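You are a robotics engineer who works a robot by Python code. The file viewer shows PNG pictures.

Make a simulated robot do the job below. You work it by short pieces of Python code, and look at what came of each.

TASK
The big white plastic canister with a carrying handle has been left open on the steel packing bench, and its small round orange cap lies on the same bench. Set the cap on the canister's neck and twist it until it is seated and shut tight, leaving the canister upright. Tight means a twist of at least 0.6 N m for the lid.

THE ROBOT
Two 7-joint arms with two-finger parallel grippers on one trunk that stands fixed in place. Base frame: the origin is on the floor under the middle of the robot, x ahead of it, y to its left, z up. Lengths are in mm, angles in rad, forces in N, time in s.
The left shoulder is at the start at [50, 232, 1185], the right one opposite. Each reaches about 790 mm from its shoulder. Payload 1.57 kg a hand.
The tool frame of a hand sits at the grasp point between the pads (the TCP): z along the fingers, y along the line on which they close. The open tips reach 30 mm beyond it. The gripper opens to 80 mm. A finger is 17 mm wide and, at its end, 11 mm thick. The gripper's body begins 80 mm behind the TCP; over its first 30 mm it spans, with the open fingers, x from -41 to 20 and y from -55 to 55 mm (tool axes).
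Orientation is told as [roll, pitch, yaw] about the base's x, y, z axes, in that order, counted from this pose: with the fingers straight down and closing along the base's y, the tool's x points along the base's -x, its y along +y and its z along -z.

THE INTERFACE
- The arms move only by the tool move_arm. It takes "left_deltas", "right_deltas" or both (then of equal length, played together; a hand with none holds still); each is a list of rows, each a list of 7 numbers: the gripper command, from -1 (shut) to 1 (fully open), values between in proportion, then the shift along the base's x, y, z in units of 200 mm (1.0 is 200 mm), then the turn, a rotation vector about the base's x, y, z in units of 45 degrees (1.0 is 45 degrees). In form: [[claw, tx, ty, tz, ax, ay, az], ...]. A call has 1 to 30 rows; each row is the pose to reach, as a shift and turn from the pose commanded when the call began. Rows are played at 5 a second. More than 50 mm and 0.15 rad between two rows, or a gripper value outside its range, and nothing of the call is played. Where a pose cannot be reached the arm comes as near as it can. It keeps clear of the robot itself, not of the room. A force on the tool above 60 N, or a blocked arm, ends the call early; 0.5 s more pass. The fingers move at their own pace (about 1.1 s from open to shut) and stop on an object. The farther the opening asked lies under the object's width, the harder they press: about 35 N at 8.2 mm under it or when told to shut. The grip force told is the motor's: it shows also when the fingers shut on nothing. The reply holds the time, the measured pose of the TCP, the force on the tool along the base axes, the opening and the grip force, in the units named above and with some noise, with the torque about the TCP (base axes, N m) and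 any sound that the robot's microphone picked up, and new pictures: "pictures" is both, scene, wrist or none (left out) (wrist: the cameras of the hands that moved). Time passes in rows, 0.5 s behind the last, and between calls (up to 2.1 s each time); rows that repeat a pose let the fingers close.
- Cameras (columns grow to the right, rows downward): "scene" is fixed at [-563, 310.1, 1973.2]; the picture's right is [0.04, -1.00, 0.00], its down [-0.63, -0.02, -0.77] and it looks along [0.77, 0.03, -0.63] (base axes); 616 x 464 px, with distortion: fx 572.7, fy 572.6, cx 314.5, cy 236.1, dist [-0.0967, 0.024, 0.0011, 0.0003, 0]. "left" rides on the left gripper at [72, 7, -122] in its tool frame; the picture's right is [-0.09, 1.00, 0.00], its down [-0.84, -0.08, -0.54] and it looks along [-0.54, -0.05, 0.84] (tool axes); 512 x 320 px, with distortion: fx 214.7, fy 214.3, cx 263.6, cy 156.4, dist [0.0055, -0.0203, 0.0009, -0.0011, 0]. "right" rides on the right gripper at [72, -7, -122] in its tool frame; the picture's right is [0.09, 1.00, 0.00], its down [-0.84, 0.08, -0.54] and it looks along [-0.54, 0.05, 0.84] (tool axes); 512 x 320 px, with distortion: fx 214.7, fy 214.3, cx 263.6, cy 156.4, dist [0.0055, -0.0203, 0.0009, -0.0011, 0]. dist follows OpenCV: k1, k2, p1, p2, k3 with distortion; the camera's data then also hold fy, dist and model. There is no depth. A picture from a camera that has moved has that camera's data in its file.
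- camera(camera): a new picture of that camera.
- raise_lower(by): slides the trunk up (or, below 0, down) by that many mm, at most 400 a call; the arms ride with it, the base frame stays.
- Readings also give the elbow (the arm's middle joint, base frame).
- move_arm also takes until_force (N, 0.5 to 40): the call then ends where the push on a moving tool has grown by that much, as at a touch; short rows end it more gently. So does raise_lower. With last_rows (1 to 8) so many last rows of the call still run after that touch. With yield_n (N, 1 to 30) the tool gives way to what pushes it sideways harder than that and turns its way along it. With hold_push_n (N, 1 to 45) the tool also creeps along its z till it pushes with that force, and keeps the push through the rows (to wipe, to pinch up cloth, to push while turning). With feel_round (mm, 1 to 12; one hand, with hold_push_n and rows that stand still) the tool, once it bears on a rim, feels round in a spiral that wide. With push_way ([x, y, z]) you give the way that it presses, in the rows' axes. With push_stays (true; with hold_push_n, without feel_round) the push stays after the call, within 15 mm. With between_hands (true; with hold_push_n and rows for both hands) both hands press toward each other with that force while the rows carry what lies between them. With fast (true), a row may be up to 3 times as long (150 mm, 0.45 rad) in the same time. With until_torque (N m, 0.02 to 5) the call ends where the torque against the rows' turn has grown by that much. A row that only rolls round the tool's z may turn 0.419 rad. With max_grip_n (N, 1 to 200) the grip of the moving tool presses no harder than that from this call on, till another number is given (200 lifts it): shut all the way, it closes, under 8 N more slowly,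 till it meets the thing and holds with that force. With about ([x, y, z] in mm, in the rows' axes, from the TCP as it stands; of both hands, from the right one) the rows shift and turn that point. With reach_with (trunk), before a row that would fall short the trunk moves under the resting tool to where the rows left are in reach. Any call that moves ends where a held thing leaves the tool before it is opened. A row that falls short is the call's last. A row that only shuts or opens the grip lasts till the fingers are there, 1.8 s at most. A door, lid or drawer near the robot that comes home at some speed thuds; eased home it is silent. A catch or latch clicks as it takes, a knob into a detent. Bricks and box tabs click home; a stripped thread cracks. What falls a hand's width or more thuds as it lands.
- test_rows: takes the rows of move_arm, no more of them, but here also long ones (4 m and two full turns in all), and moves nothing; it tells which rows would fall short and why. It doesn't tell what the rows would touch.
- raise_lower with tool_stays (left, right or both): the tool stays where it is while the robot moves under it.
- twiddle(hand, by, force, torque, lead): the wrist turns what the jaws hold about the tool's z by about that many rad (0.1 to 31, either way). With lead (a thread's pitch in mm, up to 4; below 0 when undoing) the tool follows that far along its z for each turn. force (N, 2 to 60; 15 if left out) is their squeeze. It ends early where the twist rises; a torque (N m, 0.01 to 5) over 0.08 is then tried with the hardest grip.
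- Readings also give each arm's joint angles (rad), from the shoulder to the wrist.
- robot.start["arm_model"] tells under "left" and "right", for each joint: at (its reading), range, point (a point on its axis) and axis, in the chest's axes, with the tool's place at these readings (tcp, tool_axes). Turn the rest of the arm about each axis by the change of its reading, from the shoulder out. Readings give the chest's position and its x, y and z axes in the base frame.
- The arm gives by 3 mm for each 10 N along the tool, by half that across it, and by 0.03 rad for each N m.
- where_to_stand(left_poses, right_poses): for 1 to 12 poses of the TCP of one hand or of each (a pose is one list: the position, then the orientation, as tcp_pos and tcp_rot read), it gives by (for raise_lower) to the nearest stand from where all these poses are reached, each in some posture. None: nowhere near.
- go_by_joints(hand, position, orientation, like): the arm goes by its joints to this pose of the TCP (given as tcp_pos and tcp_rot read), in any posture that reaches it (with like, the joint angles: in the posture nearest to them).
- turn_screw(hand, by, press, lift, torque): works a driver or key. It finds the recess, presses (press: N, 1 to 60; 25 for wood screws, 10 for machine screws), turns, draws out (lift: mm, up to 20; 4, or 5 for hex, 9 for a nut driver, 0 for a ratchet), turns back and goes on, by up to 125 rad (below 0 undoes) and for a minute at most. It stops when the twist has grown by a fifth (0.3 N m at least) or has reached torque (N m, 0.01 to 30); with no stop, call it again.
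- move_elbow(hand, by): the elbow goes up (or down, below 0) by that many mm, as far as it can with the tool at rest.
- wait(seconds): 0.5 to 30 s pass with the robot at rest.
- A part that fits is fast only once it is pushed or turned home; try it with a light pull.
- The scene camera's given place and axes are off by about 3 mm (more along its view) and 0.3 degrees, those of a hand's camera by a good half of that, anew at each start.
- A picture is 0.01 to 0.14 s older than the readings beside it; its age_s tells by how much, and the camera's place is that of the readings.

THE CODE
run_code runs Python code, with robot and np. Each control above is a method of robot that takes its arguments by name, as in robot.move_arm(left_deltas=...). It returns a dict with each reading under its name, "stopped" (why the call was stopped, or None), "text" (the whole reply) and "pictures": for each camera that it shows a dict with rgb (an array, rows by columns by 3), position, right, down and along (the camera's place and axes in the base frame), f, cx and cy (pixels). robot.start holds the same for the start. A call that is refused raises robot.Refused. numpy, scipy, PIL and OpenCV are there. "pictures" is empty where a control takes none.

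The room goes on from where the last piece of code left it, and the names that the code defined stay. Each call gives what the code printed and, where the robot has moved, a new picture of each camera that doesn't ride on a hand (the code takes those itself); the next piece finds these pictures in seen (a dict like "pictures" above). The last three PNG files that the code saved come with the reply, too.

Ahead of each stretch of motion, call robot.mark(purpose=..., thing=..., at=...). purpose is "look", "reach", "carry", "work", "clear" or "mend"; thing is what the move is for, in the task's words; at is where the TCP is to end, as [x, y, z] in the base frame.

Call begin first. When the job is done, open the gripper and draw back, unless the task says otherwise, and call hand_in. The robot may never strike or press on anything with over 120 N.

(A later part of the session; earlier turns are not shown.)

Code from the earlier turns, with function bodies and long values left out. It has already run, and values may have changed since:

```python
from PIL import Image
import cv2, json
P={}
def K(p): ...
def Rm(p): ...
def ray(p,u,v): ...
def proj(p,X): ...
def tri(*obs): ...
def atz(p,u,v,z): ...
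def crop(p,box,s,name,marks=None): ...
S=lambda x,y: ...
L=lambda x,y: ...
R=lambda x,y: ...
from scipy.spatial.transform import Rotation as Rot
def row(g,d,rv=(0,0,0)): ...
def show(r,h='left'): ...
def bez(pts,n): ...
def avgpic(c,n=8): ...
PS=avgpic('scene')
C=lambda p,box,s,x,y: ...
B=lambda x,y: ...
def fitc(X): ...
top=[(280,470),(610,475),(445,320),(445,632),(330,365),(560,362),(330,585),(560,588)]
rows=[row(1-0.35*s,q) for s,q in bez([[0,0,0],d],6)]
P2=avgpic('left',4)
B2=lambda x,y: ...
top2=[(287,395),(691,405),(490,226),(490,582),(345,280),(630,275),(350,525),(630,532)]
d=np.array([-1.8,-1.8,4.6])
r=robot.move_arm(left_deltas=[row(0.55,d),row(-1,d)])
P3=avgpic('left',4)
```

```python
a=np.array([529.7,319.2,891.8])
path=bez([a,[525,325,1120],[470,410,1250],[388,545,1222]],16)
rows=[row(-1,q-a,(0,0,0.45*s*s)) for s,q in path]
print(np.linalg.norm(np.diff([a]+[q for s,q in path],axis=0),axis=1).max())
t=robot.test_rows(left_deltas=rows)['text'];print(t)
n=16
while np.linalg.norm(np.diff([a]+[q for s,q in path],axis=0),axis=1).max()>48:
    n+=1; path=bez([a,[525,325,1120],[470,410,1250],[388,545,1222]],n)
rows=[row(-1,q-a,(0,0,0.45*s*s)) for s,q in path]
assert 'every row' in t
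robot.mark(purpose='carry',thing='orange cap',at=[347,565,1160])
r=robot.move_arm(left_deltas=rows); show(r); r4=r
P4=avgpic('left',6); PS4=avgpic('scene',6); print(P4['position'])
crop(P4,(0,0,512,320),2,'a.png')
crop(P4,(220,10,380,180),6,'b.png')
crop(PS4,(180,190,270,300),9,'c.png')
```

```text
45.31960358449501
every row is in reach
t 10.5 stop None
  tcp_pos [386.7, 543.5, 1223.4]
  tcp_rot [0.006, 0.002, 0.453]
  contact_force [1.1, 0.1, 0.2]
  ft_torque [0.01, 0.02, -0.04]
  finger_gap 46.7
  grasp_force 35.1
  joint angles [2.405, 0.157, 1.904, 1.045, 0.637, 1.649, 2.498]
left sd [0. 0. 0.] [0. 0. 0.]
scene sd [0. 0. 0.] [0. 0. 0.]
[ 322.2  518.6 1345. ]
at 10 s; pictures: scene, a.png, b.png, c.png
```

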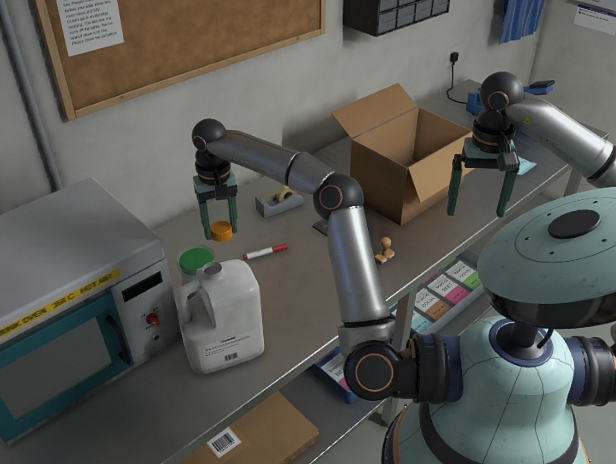

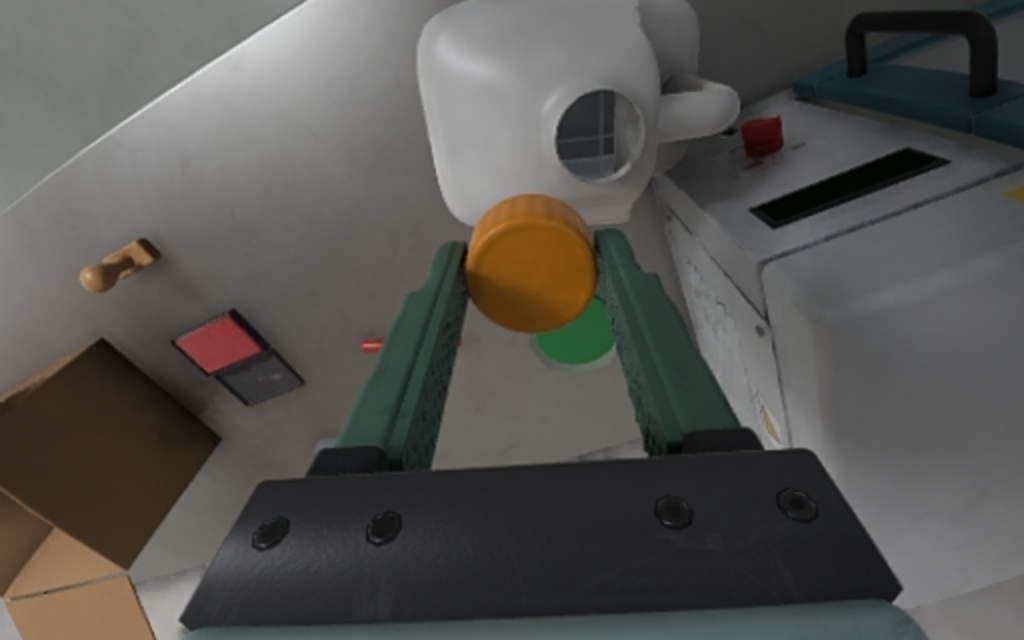

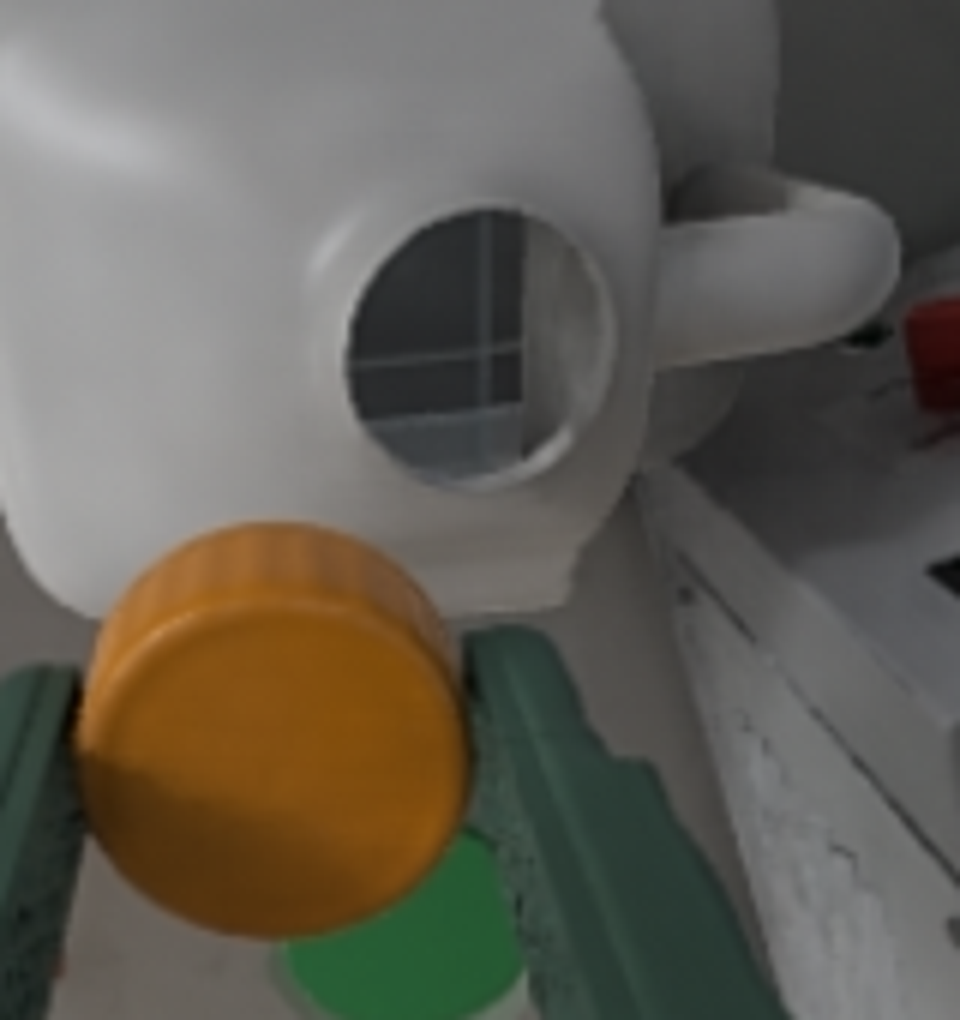

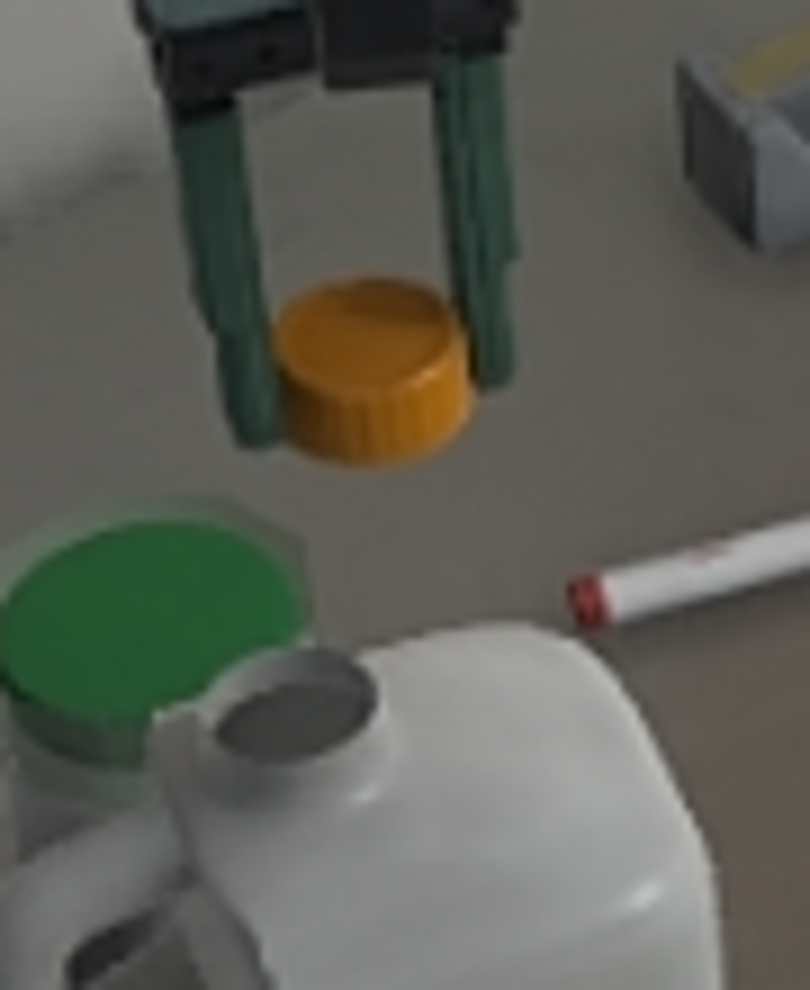

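```python
B4=lambda x,y:C(P4,(220,10),6,x,y); S4=lambda x,y:C(PS4,(180,190),9,x,y)
rim=[(346,360),(365,288),(420,229),(490,207),(560,230),(604,285),(613,340),(590,420),(540,473),(475,490),(410,472),(362,420)]
capt=[(78,750),(471,765),(275,594),(275,940),(135,645),(412,642),(138,885),(412,890)]
for z in [1120,1125,1130,1135,1140]: print(z,fitc([atz(*B4(*t),z) for t in rim]), atz(*S4(294,706),z).round(1),atz(P['left'],240+593/7-.5,10+578/7-.5,z).round(1))
for z in [1205,1208,1211,1214]: print('cap',z,fitc([atz(*B4(*t),z) for t in capt]),atz(*S4(370,335),z).round(1))
print(np.array(S4(370,335)[1:])-proj(PS4,[387.5,544.5,1210]))
print('neck dia scene', np.linalg.norm(atz(*S4(210,718),1130)-atz(*S4(378,694),1130)))
# right hand reach
def eul(Rtool):
    R0=np.diag([-1,1,-1.]); return Rot.from_matrix(Rtool@R0.T).as_euler('xyz')
def Rt(z,y):
    z=np.array(z,float);z/=np.linalg.norm(z);y=np.array(y,float);y-=z*(y@z);y/=np.linalg.norm(y);return np.stack([np.cross(y,z),y,z],1)
for pos in [(290,470,1030),(290,490,1030),(310,450,1030),(330,470,1030),(290,510,1030)]:
  for az in [60,70,80]:
    z=[np.cos(np.radians(az)),np.sin(np.radians(az)),-0.15]
    for y in ([0,0,1],[1,0,0],[-1,0,0]):
      w=robot.where_to_stand(right_poses=[list(map(float,pos))+list(map(float,eul(Rt(z,y))))])
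      print(pos,az,y,w.get('by'),end=' | ')
    print()
```

```text
1120 (array([348.05, 567.65]), np.float64(43.81), np.float64(0.25)) [ 356.1  571.7 1120. ] [ 348.9  568.1 1120. ]
1125 (array([347.48, 566.56]), np.float64(42.84), np.float64(0.24)) [ 350.7  570.2 1125. ] [ 347.4  566.8 1125. ]
1130 (array([346.91, 565.47]), np.float64(41.86), np.float64(0.23)) [ 345.3  568.6 1130. ] [ 345.8  565.5 1130. ]
1135 (array([346.33, 564.38]), np.float64(40.89), np.float64(0.23)) [ 339.9  567.1 1135. ] [ 344.2  564.2 1135. ]
1140 (array([345.76, 563.29]), np.float64(39.91), np.float64(0.22)) [ 334.5  565.6 1140. ] [ 342.7  563.  1140. ]
cap 1205 (array([391.56, 546.95]), np.float64(47.89), np.float64(0.24)) [ 396.   550.6 1205. ]
cap 1208 (array([390.07, 546.35]), np.float64(46.87), np.float64(0.24)) [ 392.3  549.7 1208. ]
cap 1211 (array([388.58, 545.74]), np.float64(45.84), np.float64(0.23)) [ 388.6  548.7 1211. ]
cap 1214 (array([387.1 , 545.13]), np.float64(44.81), np.float64(0.23)) [ 384.8  547.8 1214. ]
[[-1.90996228 -0.71632692]]
neck dia scene 40.69650488551147
(290, 470, 1030) 60 [0, 0, 1] None | (290, 470, 1030) 60 [1, 0, 0] None | (290, 470, 1030) 60 [-1, 0, 0] None | 
(290, 470, 1030) 70 [0, 0, 1] None | (290, 470, 1030) 70 [1, 0, 0] None | (290, 470, 1030) 70 [-1, 0, 0] None | 
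(290, 470, 1030) 80 [0, 0, 1] None | (290, 470, 1030) 80 [1, 0, 0] None | (290, 470, 1030) 80 [-1, 0, 0] None | 
(290, 490, 1030) 60 [0, 0, 1] None | (290, 490, 1030) 60 [1, 0, 0] None | (290, 490, 1030) 60 [-1, 0, 0] None | 
(290, 490, 1030) 70 [0, 0, 1] None | (290, 490, 1030) 70 [1, 0, 0] None | (290, 490, 1030) 70 [-1, 0, 0] None | 
(290, 490, 1030) 80 [0, 0, 1] None | (290, 490, 1030) 80 [1, 0, 0] None | (290, 490, 1030) 80 [-1, 0, 0] None | 
(310, 450, 1030) 60 [0, 0, 1] None | (310, 450, 1030) 60 [1, 0, 0] None | (310, 450, 1030) 60 [-1, 0, 0] None | 
(310, 450, 1030) 70 [0, 0, 1] None | (310, 450, 1030) 70 [1, 0, 0] None | (310, 450, 1030) 70 [-1, 0, 0] None | 
(310, 450, 1030) 80 [0, 0, 1] None | (310, 450, 1030) 80 [1, 0, 0] None | (310, 450, 1030) 80 [-1, 0, 0] None | 
(330, 470, 1030) 60 [0, 0, 1] None | (330, 470, 1030) 60 [1, 0, 0] None | (330, 470, 1030) 60 [-1, 0, 0] None | 
(330, 470, 1030) 70 [0, 0, 1] None | (330, 470, 1030) 70 [1, 0, 0] None | (330, 470, 1030) 70 [-1, 0, 0] None | 
(330, 470, 1030) 80 [0, 0, 1] None | (330, 470, 1030) 80 [1, 0, 0] None | (330, 470, 1030) 80 [-1, 0, 0] None | 
(290, 510, 1030) 60 [0, 0, 1] None | (290, 510, 1030) 60 [1, 0, 0] None | (290, 510, 1030) 60 [-1, 0, 0] None | 
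(290, 510, 1030) 70 [0, 0, 1] None | (290, 510, 1030) 70 [1, 0, 0] None | (290, 510, 1030) 70 [-1, 0, 0] None | 
(290, 510, 1030) 80 [0, 0, 1] None | (290, 510, 1030) 80 [1, 0, 0] None | (290, 510, 1030) 80 [-1, 0, 0] None |
at 10 s; pictures: scene
```

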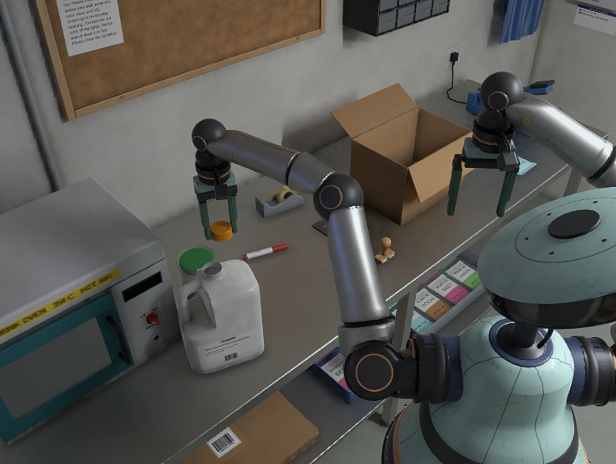

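```python
robot.mark(purpose='carry',thing='orange cap',at=[346,563.5,1150])
d=np.array([-41.3,19.2,-42])
rows=[row(-1,q,(0,0,0.45*s)) for s,q in bez([[0,0,0],[-38,18,-8],d],7)]
r=robot.move_arm(left_deltas=rows); show(r); r5=r
P5=avgpic('left',6); PS5=avgpic('scene',6); print(P5['position'])
th=np.linspace(0,2*np.pi,40)
circ=lambda c,R_,z:np.c_[c[0]+R_*np.cos(th),c[1]+R_*np.sin(th),np.full(len(th),z)]
crop(P5,(210,65,320,180),9,'b.png',proj(P5,circ((347.3,566.1),21.2,1127)))
crop(PS5,(180,220,250,290),13,'c.png')
```

```text
t 12.4 stop None
  tcp_pos [346.2, 564.2, 1180.4]
  tcp_rot [-0.004, 0.003, 0.902]
  contact_force [0.5, 0.9, -0.5]
  ft_torque [-0.03, -0.06, 0.01]
  finger_gap 46.7
  grasp_force 34.4
  joint angles [2.37, 0.141, 1.815, 1.278, 0.714, 1.524, 2.751]
left sd [0. 0. 0.] [0. 0. 0.]
scene sd [0. 0. 0.] [0. 0. 0.]
[ 296.7  510.8 1301.4]
at 12 s; pictures: scene, b.png, c.png
```

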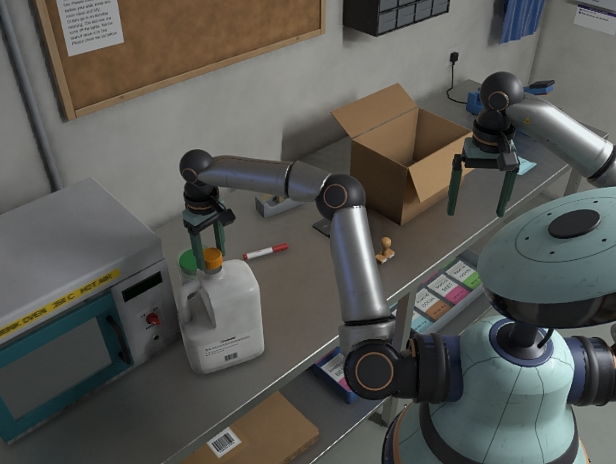

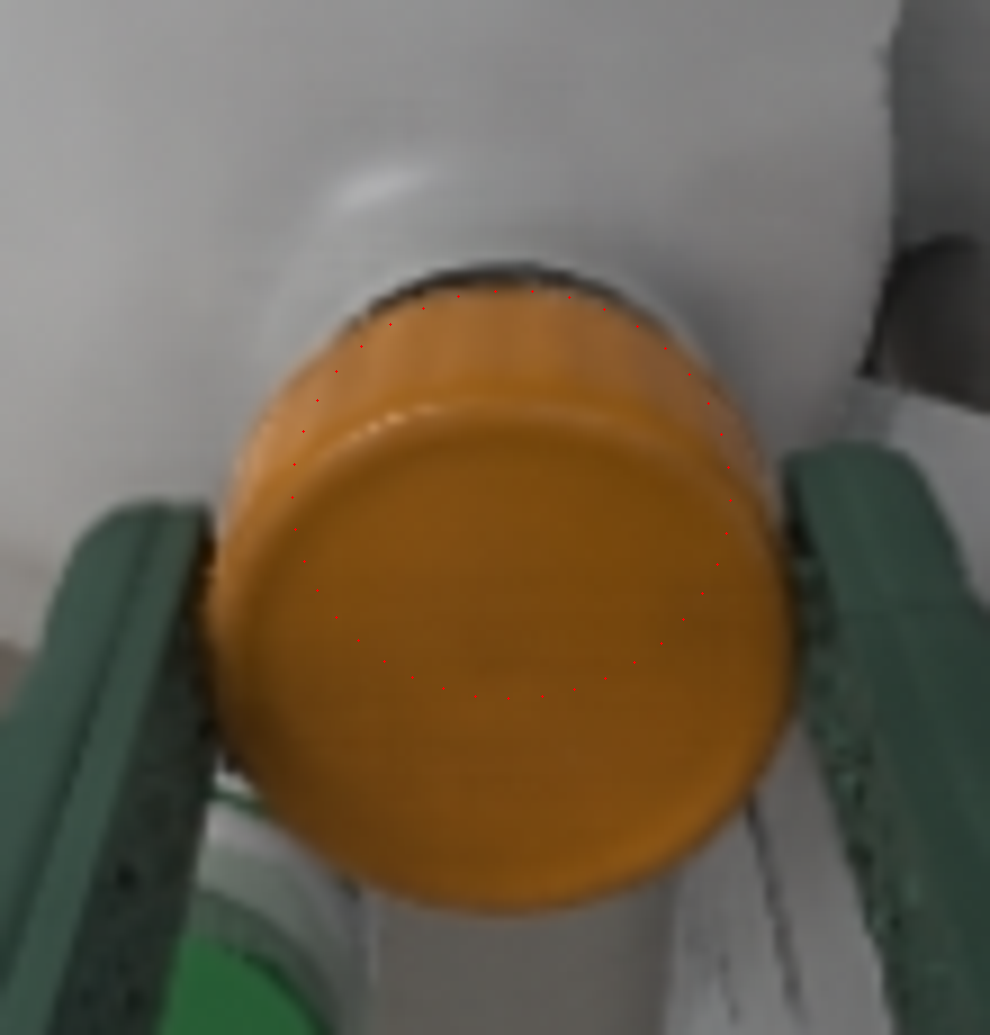

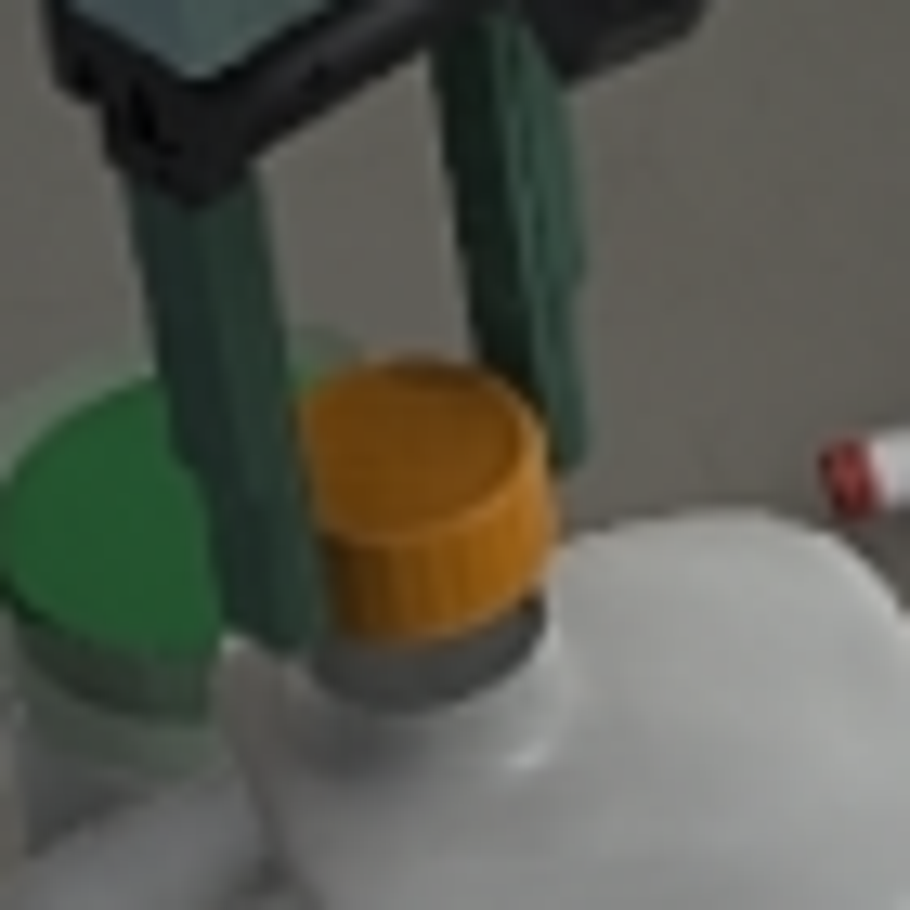

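```python
B5=lambda x,y:C(P5,(210,65),9,x,y); S5=lambda x,y:C(PS5,(180,220),13,x,y)
from scipy.optimize import least_squares
from scipy.ndimage import map_coordinates
def edge_pts(p,c,R_,z,angs,feat,sign,w=3.5):
    img=feat(p['rgb'].astype(float)); out=[]
    for a_ in angs:
        rs=np.linspace(R_-w,R_+w,57); X=np.c_[c[0]+rs*np.cos(a_),c[1]+rs*np.sin(a_),np.full(57,z)]
        uv=proj(p,X); v=map_coordinates(img,[uv[:,1],uv[:,0]],order=3); g=sign*np.gradient(v); out.append(X[np.argmax(g)])
    return np.array(out)
def fitR(X,R_,c0): 
    s=least_squares(lambda c:np.linalg.norm(X[:,:2]-c,axis=1)-R_,c0,loss='soft_l1',f_scale=.3); return s.x.round(2),np.std(s.fun).round(2)
gray=lambda a:a.mean(2); org=lambda a:(a[...,0]-a[...,2])
X=edge_pts(P4,(347.3,566.1),21.2,1127,np.linspace(2.3,5.8,30),gray,1); print('neck P4',fitc(X),fitR(X,21.1,(347,566)))
for z in [1124,1127,1130]:
    X=edge_pts(P5,(345.8,564.3),21.2,z,0.9+np.pi+np.linspace(-.55,.4,15),gray,1,2.2); print('neck P5',z,fitR(X,21.1,(346,564)))
for z in [1163,1165,1167,1169]:
    X=edge_pts(P5,(346,564),23.5,z,0.9+np.linspace(-1.3,1.3,30),org,-1); print('cap top',z,fitc(X),fitR(X,23.6,(346,564)))
for z in [1142,1145,1148]:
    X=edge_pts(P5,(346,564),23.5,z,0.9+np.pi+np.linspace(-1.1,1.1,30),org,-1); print('cap bot',z,fitc(X),fitR(X,23.6,(346,564)))
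for z in [1165,1168]: print(atz(*S5(417,448),z))
print(atz(*S4(294,706),1127))
```

```text
neck P4 (array([347.26, 565.28]), np.float64(41.21), np.float64(0.26)) (array([347.58, 565.82]), np.float64(0.36))
neck P5 1124 (array([346.53, 564.61]), np.float64(0.11))
neck P5 1127 (array([345.93, 563.96]), np.float64(0.1))
neck P5 1130 (array([345.34, 563.32]), np.float64(0.11))
cap top 1163 (array([347.51, 564.79]), np.float64(47.12), np.float64(0.18)) (array([347.49, 564.74]), np.float64(0.18))
cap top 1165 (array([346.78, 564.12]), np.float64(46.3), np.float64(0.21)) (array([346.49, 563.64]), np.float64(0.25))
cap top 1167 (array([346.13, 563.36]), np.float64(45.47), np.float64(0.17)) (array([345.56, 562.49]), np.float64(0.29))
cap top 1169 (array([345.24, 562.38]), np.float64(45.22), np.float64(0.17)) (array([344.58, 561.42]), np.float64(0.29))
cap bot 1142 (array([346.87, 564.42]), np.float64(49.17), np.float64(0.09)) (array([346.12, 563.55]), np.float64(0.22))
cap bot 1145 (array([346.  , 563.49]), np.float64(48.42), np.float64(0.1)) (array([345.53, 562.93]), np.float64(0.17))
cap bot 1148 (array([345.12, 562.47]), np.float64(47.57), np.float64(0.09)) (array([344.98, 562.3 ]), np.float64(0.1))
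[ 351.62638389  567.01703339 1165.        ]
[ 348.23133421  566.06336957 1168.        ]
[ 348.5147474  569.5632376 1127.       ]
at 12 s; pictures: none, as the robot has not moved
```

```python
robot.mark(purpose='carry',thing='orange cap',at=[345.5,564,1150])
rows=[row(-1,[-0.5,0.6,-z]) for z in np.arange(4,41,3.5)]
r=robot.move_arm(left_deltas=rows,until_force=5); show(r); r6=r; print(r['text'])
P6=avgpic('left',3); PS6=avgpic('scene',4); print(P6['position'])
crop(P6,(150,0,400,200),4,'b.png')
crop(PS6,(180,220,250,290),13,'c.png')
```

```text
t 14.5 stop stopped in row 8 (left hand): the force on the tool changed by as much as was asked; the commanded pose now lies on the row's line, as far along as the tool got
  tcp_pos [347.1, 562.4, 1158.7]
  tcp_rot [-0.001, 0.002, 0.899]
  contact_force [2.3, -0.4, 1.2]
  ft_torque [-0.04, 0.0, 0.03]
  finger_gap 46.7
  grasp_force 35.0
  joint angles [2.339, 0.136, 1.826, 1.326, 0.742, 1.473, 2.724]
clock: 14.5
left_tcp_pos: [347.1, 562.4, 1158.7]
left_tcp_rot: [-0.001, 0.002, 0.899]
left_contact_force: [2.3, -0.4, 1.2]
left_ft_torque: [-0.04, 0.0, 0.03]
left_finger_gap: 46.7
left_grasp_force: 35.0
left_joint angles: [2.339, 0.136, 1.826, 1.326, 0.742, 1.473, 2.724]
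left_elbow: [263.0, 293.1, 1381.7]
right_tcp_pos: [281.4, 42.5, 1373.2]
right_tcp_rot: [0.001, 0.001, -0.001]
right_contact_force: [-0.2, 0.4, -0.4]
right_ft_torque: [0.0, -0.01, 0.02]
right_finger_gap: 80.0
right_grasp_force: 0.2
right_joint angles: [2.69, -0.091, -1.716, 0.923, -0.483, 2.009, -1.948]
right_elbow: [178.5, -186.6, 1446.8]
left joints allow a turn about the tool's z of: [6.283, -0.349]
trunk travel left (down, up): [-354.0, 89.0]
chest position: [-0.0, -0.6, 1184.7]
chest axes: [[1.0, 0.0, -0.0003], [0.0, 1.0, 0.0], [0.0003, 0.0, 1.0]]
stopped in row 8 (left hand): the force on the tool changed by as much as was asked; the commanded pose now lies on the row's line, as far along as the tool got
left sd [0. 0. 0.] [0. 0. 0.]
scene sd [0. 0. 0.] [0. 0. 0.]
[ 297.5  512.2 1280.8]
at 15 s; pictures: scene, b.png, c.png
```

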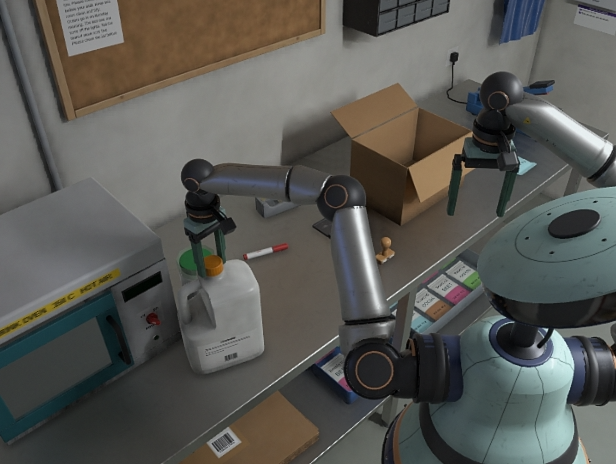

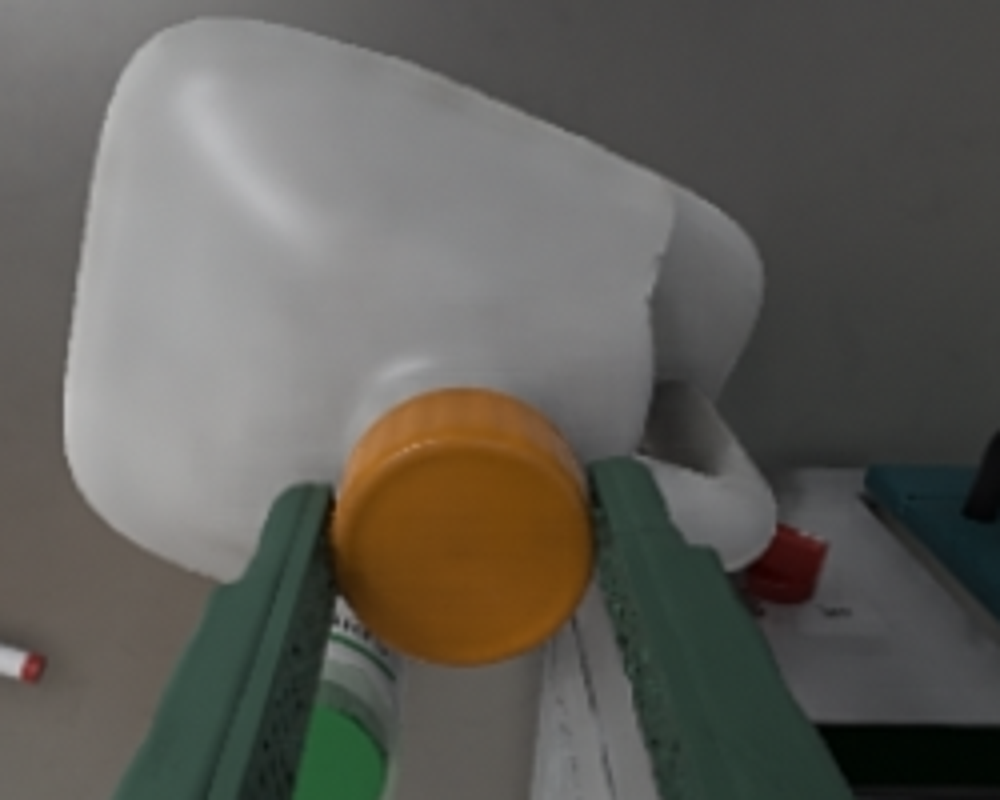

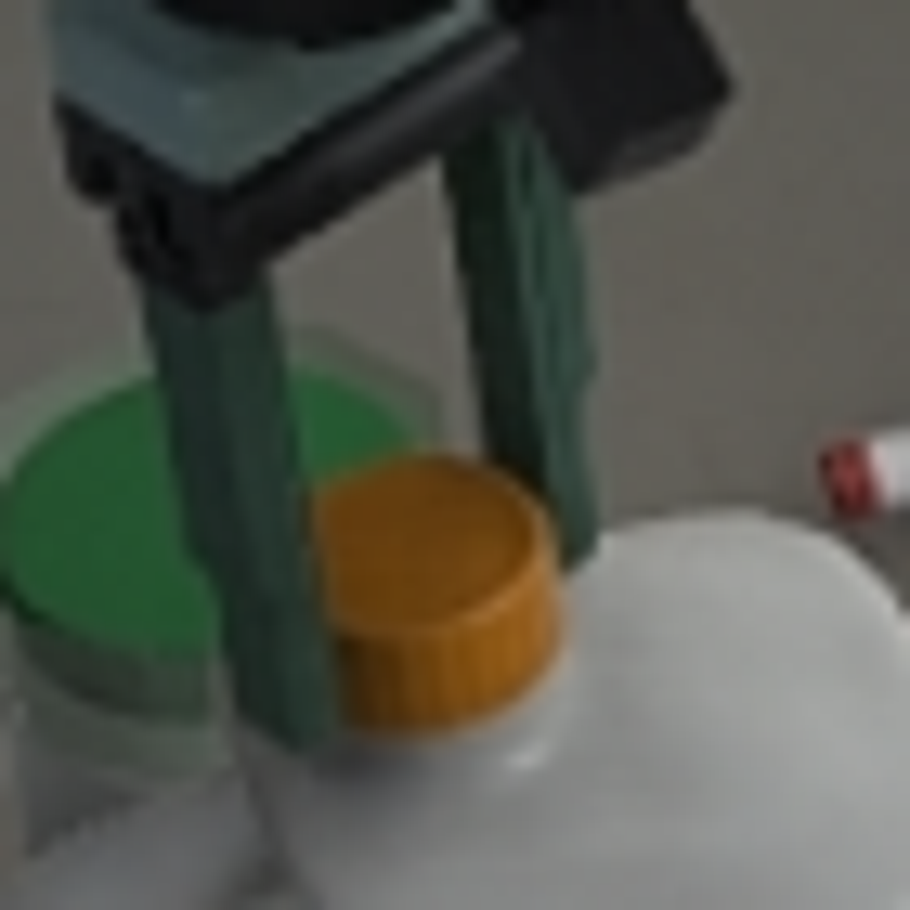

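```python
robot.mark(purpose='work',thing='orange cap',at=[347,563,1150])
r=robot.move_arm(left_deltas=[row(-1,[0.6,0,0])]*4,hold_push_n=8); show(r); r7=r; print(r['text'][-600:])
P7=avgpic('left',3); PS7=avgpic('scene',4); print(P7['position'])
crop(P7,(150,0,400,200),4,'b.png')
crop(PS7,(180,220,250,290),13,'c.png')
```

```text
t 15.5 stop None
  tcp_pos [347.1, 562.4, 1158.7]
  tcp_rot [-0.001, 0.002, 0.899]
  contact_force [3.1, 1.7, 7.5]
  ft_torque [-0.1, 0.07, 0.01]
  finger_gap 46.7
  grasp_force 34.8
  joint angles [2.337, 0.136, 1.826, 1.325, 0.744, 1.473, 2.724]
724]
left_elbow: [263.0, 293.1, 1381.7]
right_tcp_pos: [280.9, 42.1, 1373.1]
right_tcp_rot: [0.001, 0.001, -0.001]
right_contact_force: [-0.2, -0.7, -0.4]
right_mean force: [-0.06, -0.23, 0.0]
right_ft_torque: [0.0, 0.0, -0.01]
right_finger_gap: 80.0
right_grasp_force: 0.0
right_joint angles: [2.69, -0.089, -1.716, 0.925, -0.483, 2.007, -1.948]
right_elbow: [178.5, -186.6, 1446.8]
left joints allow a turn about the tool's z of: [6.283, -0.349]
trunk travel left (down, up): [-354.0, 89.0]
chest position: [-0.3, -1.0, 1184.8]
chest axes: [[1.0, 0.0, 0.0], [0.0, 1.0, 0.0005], [0.0, -0.0005, 1.0]]
left sd [0. 0. 0.] [0. 0. 0.]
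scene sd [0. 0. 0.] [0. 0. 0.]
[ 297.4  512.  1280.7]
at 16 s; pictures: scene, b.png, c.png
```

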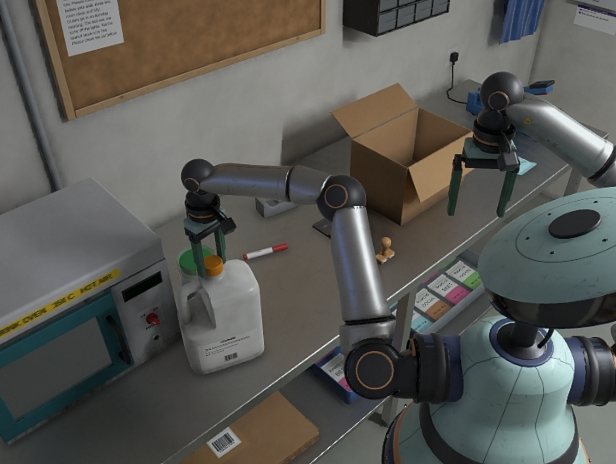

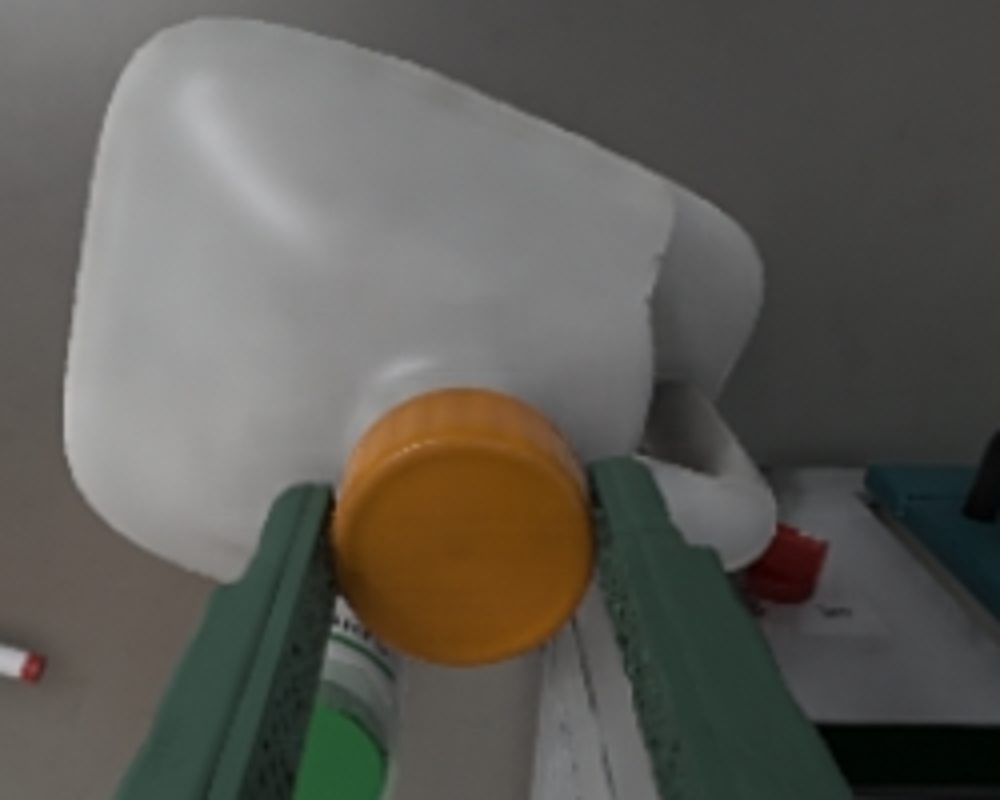

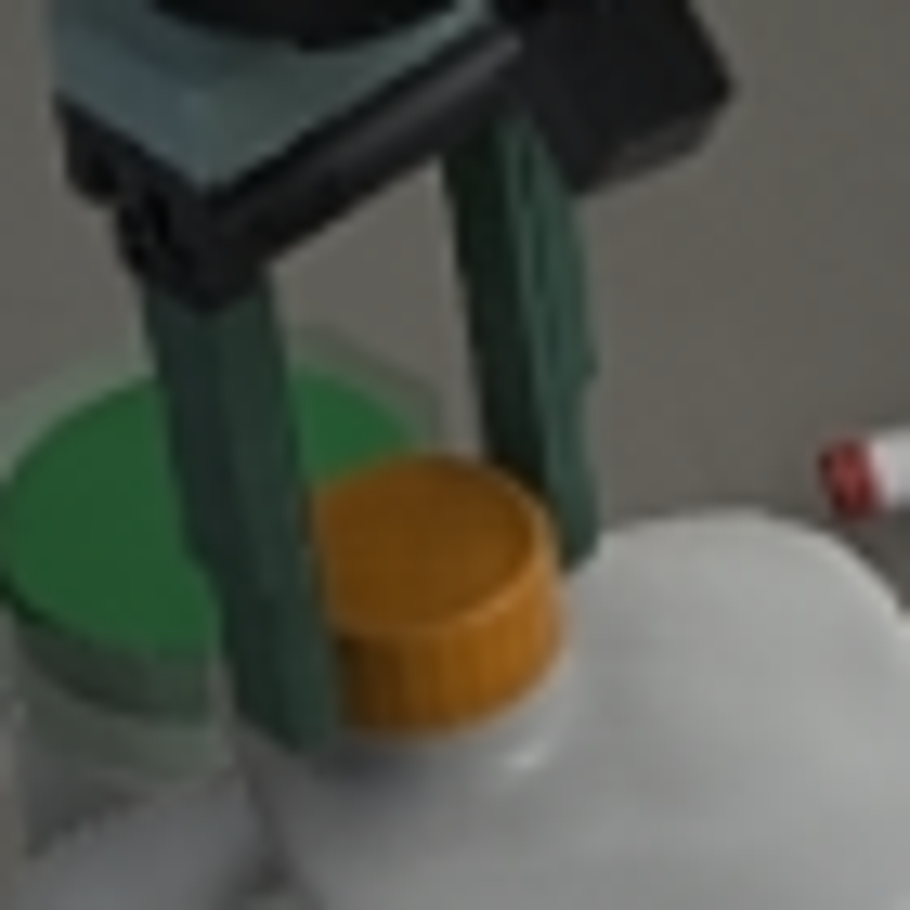

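```python
print(r7['text'][:420])
# track features P5->P7 and P4->P5 to get the true camera motion
def g8(p): return cv2.createCLAHE(3.0,(4,4)).apply(cv2.cvtColor(p['rgb'],cv2.COLOR_RGB2GRAY))
P7=avgpic('left',8); PS7=avgpic('scene',10)
Image.fromarray(np.vstack([g8(P5)[:230],g8(P7)[:230]])).resize((1280,1150),Image.BICUBIC).save('a.png')
def enh(p,box,s,lo,hi):
    a=np.array(Image.fromarray(p['rgb']).crop(box).resize(((box[2]-box[0])*s,(box[3]-box[1])*s),Image.BICUBIC)).astype(float)
    return np.clip((a-lo)/(hi-lo)*255,0,255).astype(np.uint8)
bx=(194,248,232,288)
Image.fromarray(np.hstack([enh(PS4,bx,16,50,170),enh(PS7,bx,16,50,170)])).save('b.png')
bx=(220,70,310,130)
Image.fromarray(np.vstack([enh(P5,bx,9,80,170),enh(P7,bx,9,80,170)])).save('c.png')
```

```text
clock: 15.5
left_tcp_pos: [347.1, 562.4, 1158.7]
left_tcp_rot: [-0.001, 0.002, 0.899]
left_contact_force: [3.1, 1.7, 7.5]
left_mean force: [2.93, 1.62, 7.89]
left_ft_torque: [-0.1, 0.07, 0.01]
left_finger_gap: 46.7
left_grasp_force: 34.8
left_joint angles: [2.337, 0.136, 1.826, 1.325, 0.744, 1.473, 2.724]
left_elbow: [263.0, 293.1, 1381.7]
right_tcp_pos: [280.9, 42.1, 1373.1]
right_tcp_rot: [0.001, 0.001, -0.001]
rig
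left sd [0. 0. 0.] [0. 0. 0.]
scene sd [0. 0. 0.] [0. 0. 0.]
at 16 s; pictures: a.png, b.png, c.png
```

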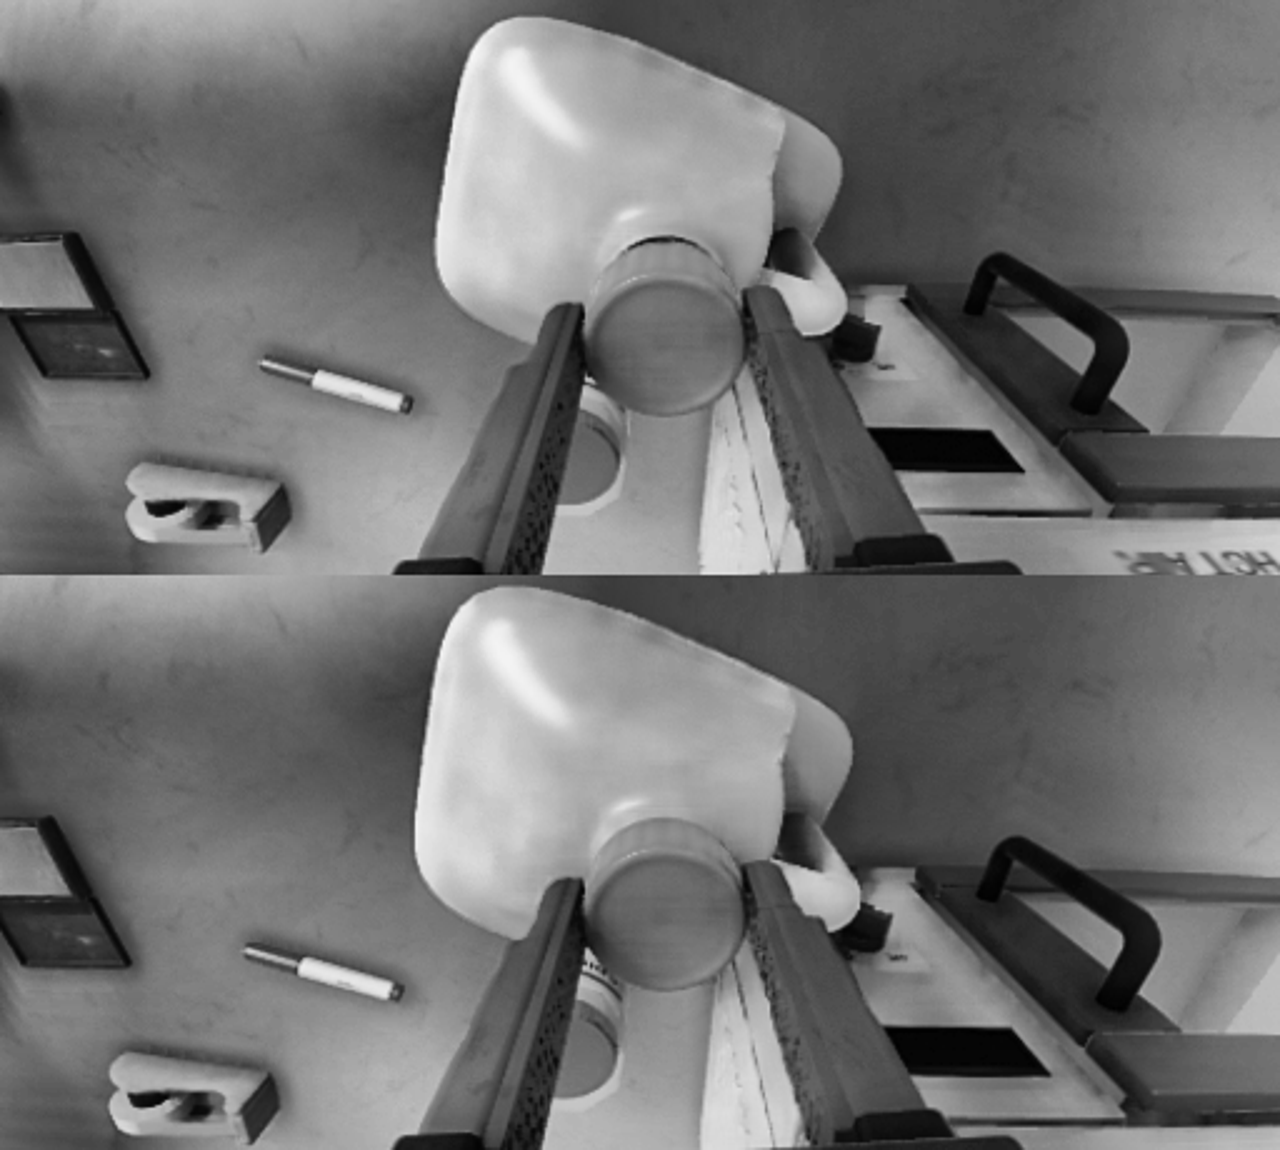

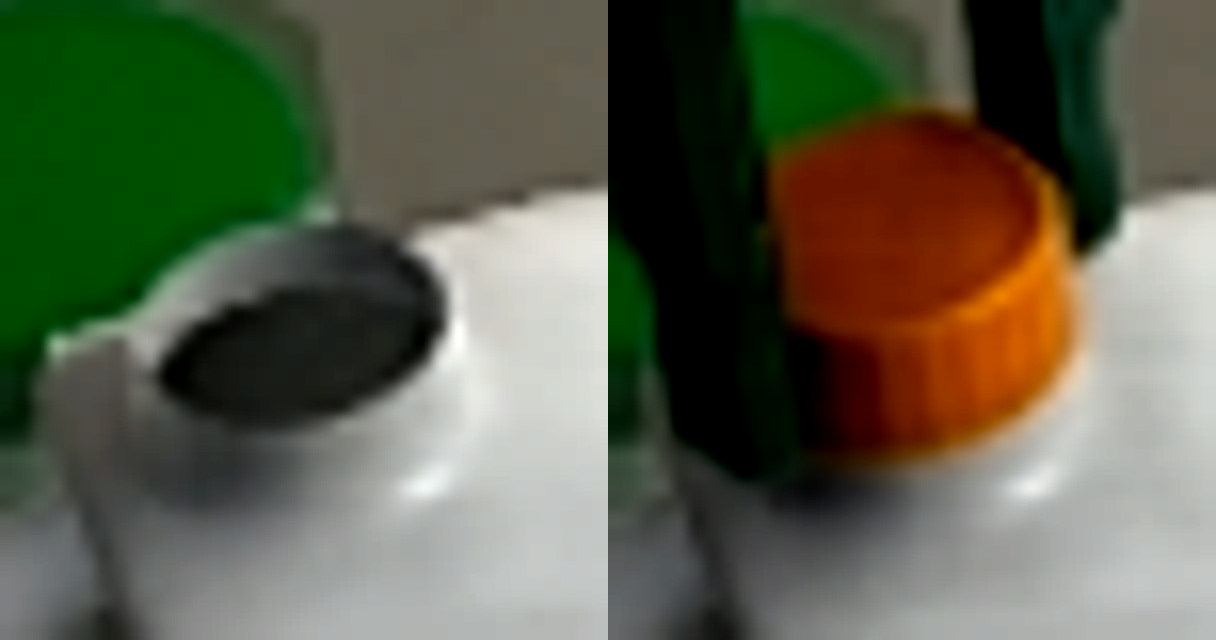

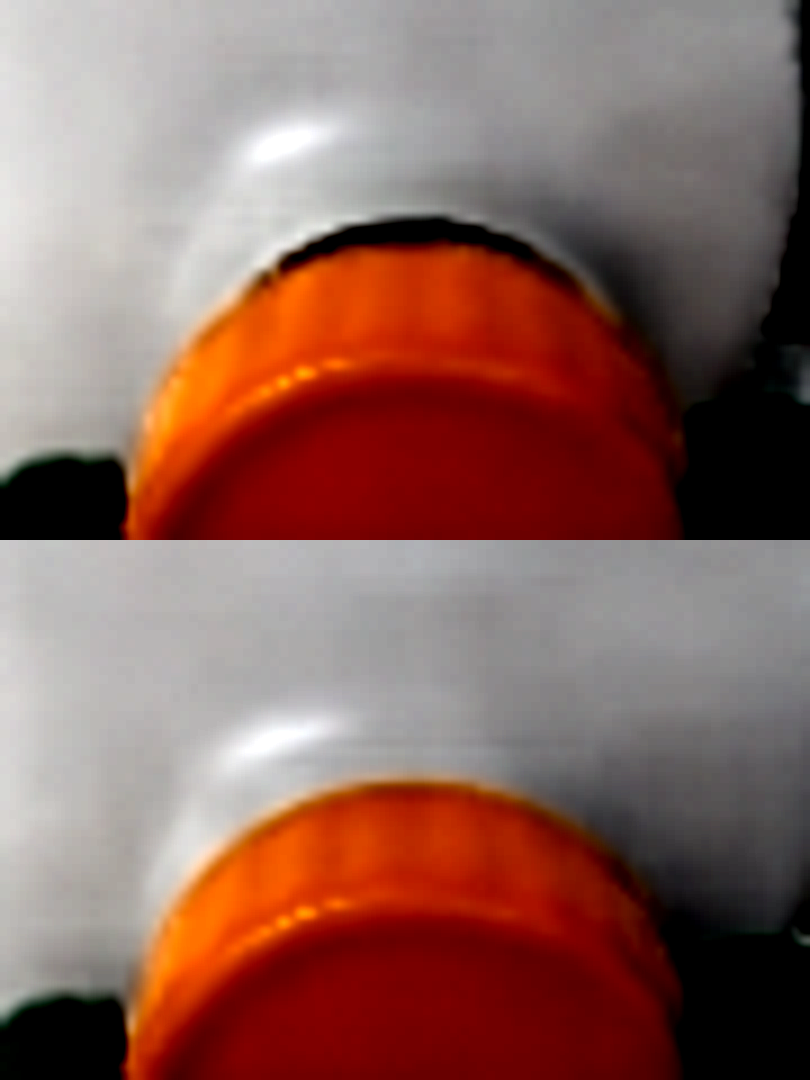

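```python
robot.mark(purpose='work',thing='orange cap',at=[347,564,1154])
def ab(r,e=2.2):
    y=r['left_tcp_rot'][2]; return [float(e*np.cos(y)),float(e*np.sin(y)),0.0]
rows=[row(-1,[0,0,0],(0,0,-0.148*i)) for i in range(1,17)]
r=robot.move_arm(left_deltas=rows,hold_push_n=10,until_torque=0.3,about=ab(r7)); show(r); r8=r; print(r['text'][-400:])
P8=avgpic('left',3); PS8=avgpic('scene',6); print(P8['position'])
crop(P8,(130,0,400,220),4,'b.png')
crop(PS8,(165,215,285,385),6,'c.png')
```

```text
t 19.1 stop None
  tcp_pos [347.1, 564.7, 1157.8]
  tcp_rot [-0.002, -0.002, -1.468]
  contact_force [-2.4, -8.3, 8.8]
  ft_torque [-0.01, 0.03, 0.09]
  finger_gap 46.7
  grasp_force 34.9
  joint angles [2.608, 0.271, 2.171, 1.318, 0.305, 1.316, 0.628]
ue: [0.0, 0.0, 0.01]
right_finger_gap: 80.0
right_grasp_force: 0.1
right_joint angles: [2.69, -0.091, -1.716, 0.925, -0.483, 2.009, -1.948]
right_elbow: [178.5, -186.6, 1446.8]
left joints allow a turn about the tool's z of: [4.014, -2.793]
trunk travel left (down, up): [-354.0, 89.0]
chest position: [-1.0, -1.5, 1183.9]
chest axes: [[1.0, 0.0, 0.0009], [0.0, 1.0, 0.0018], [-0.0009, -0.0018, 1.0]]
left sd [0. 0. 0.] [0. 0. 0.]
scene sd [0. 0. 0.] [0. 0. 0.]
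[ 346.8  636.1 1278.2]
at 19 s; pictures: scene, b.png, c.png
```

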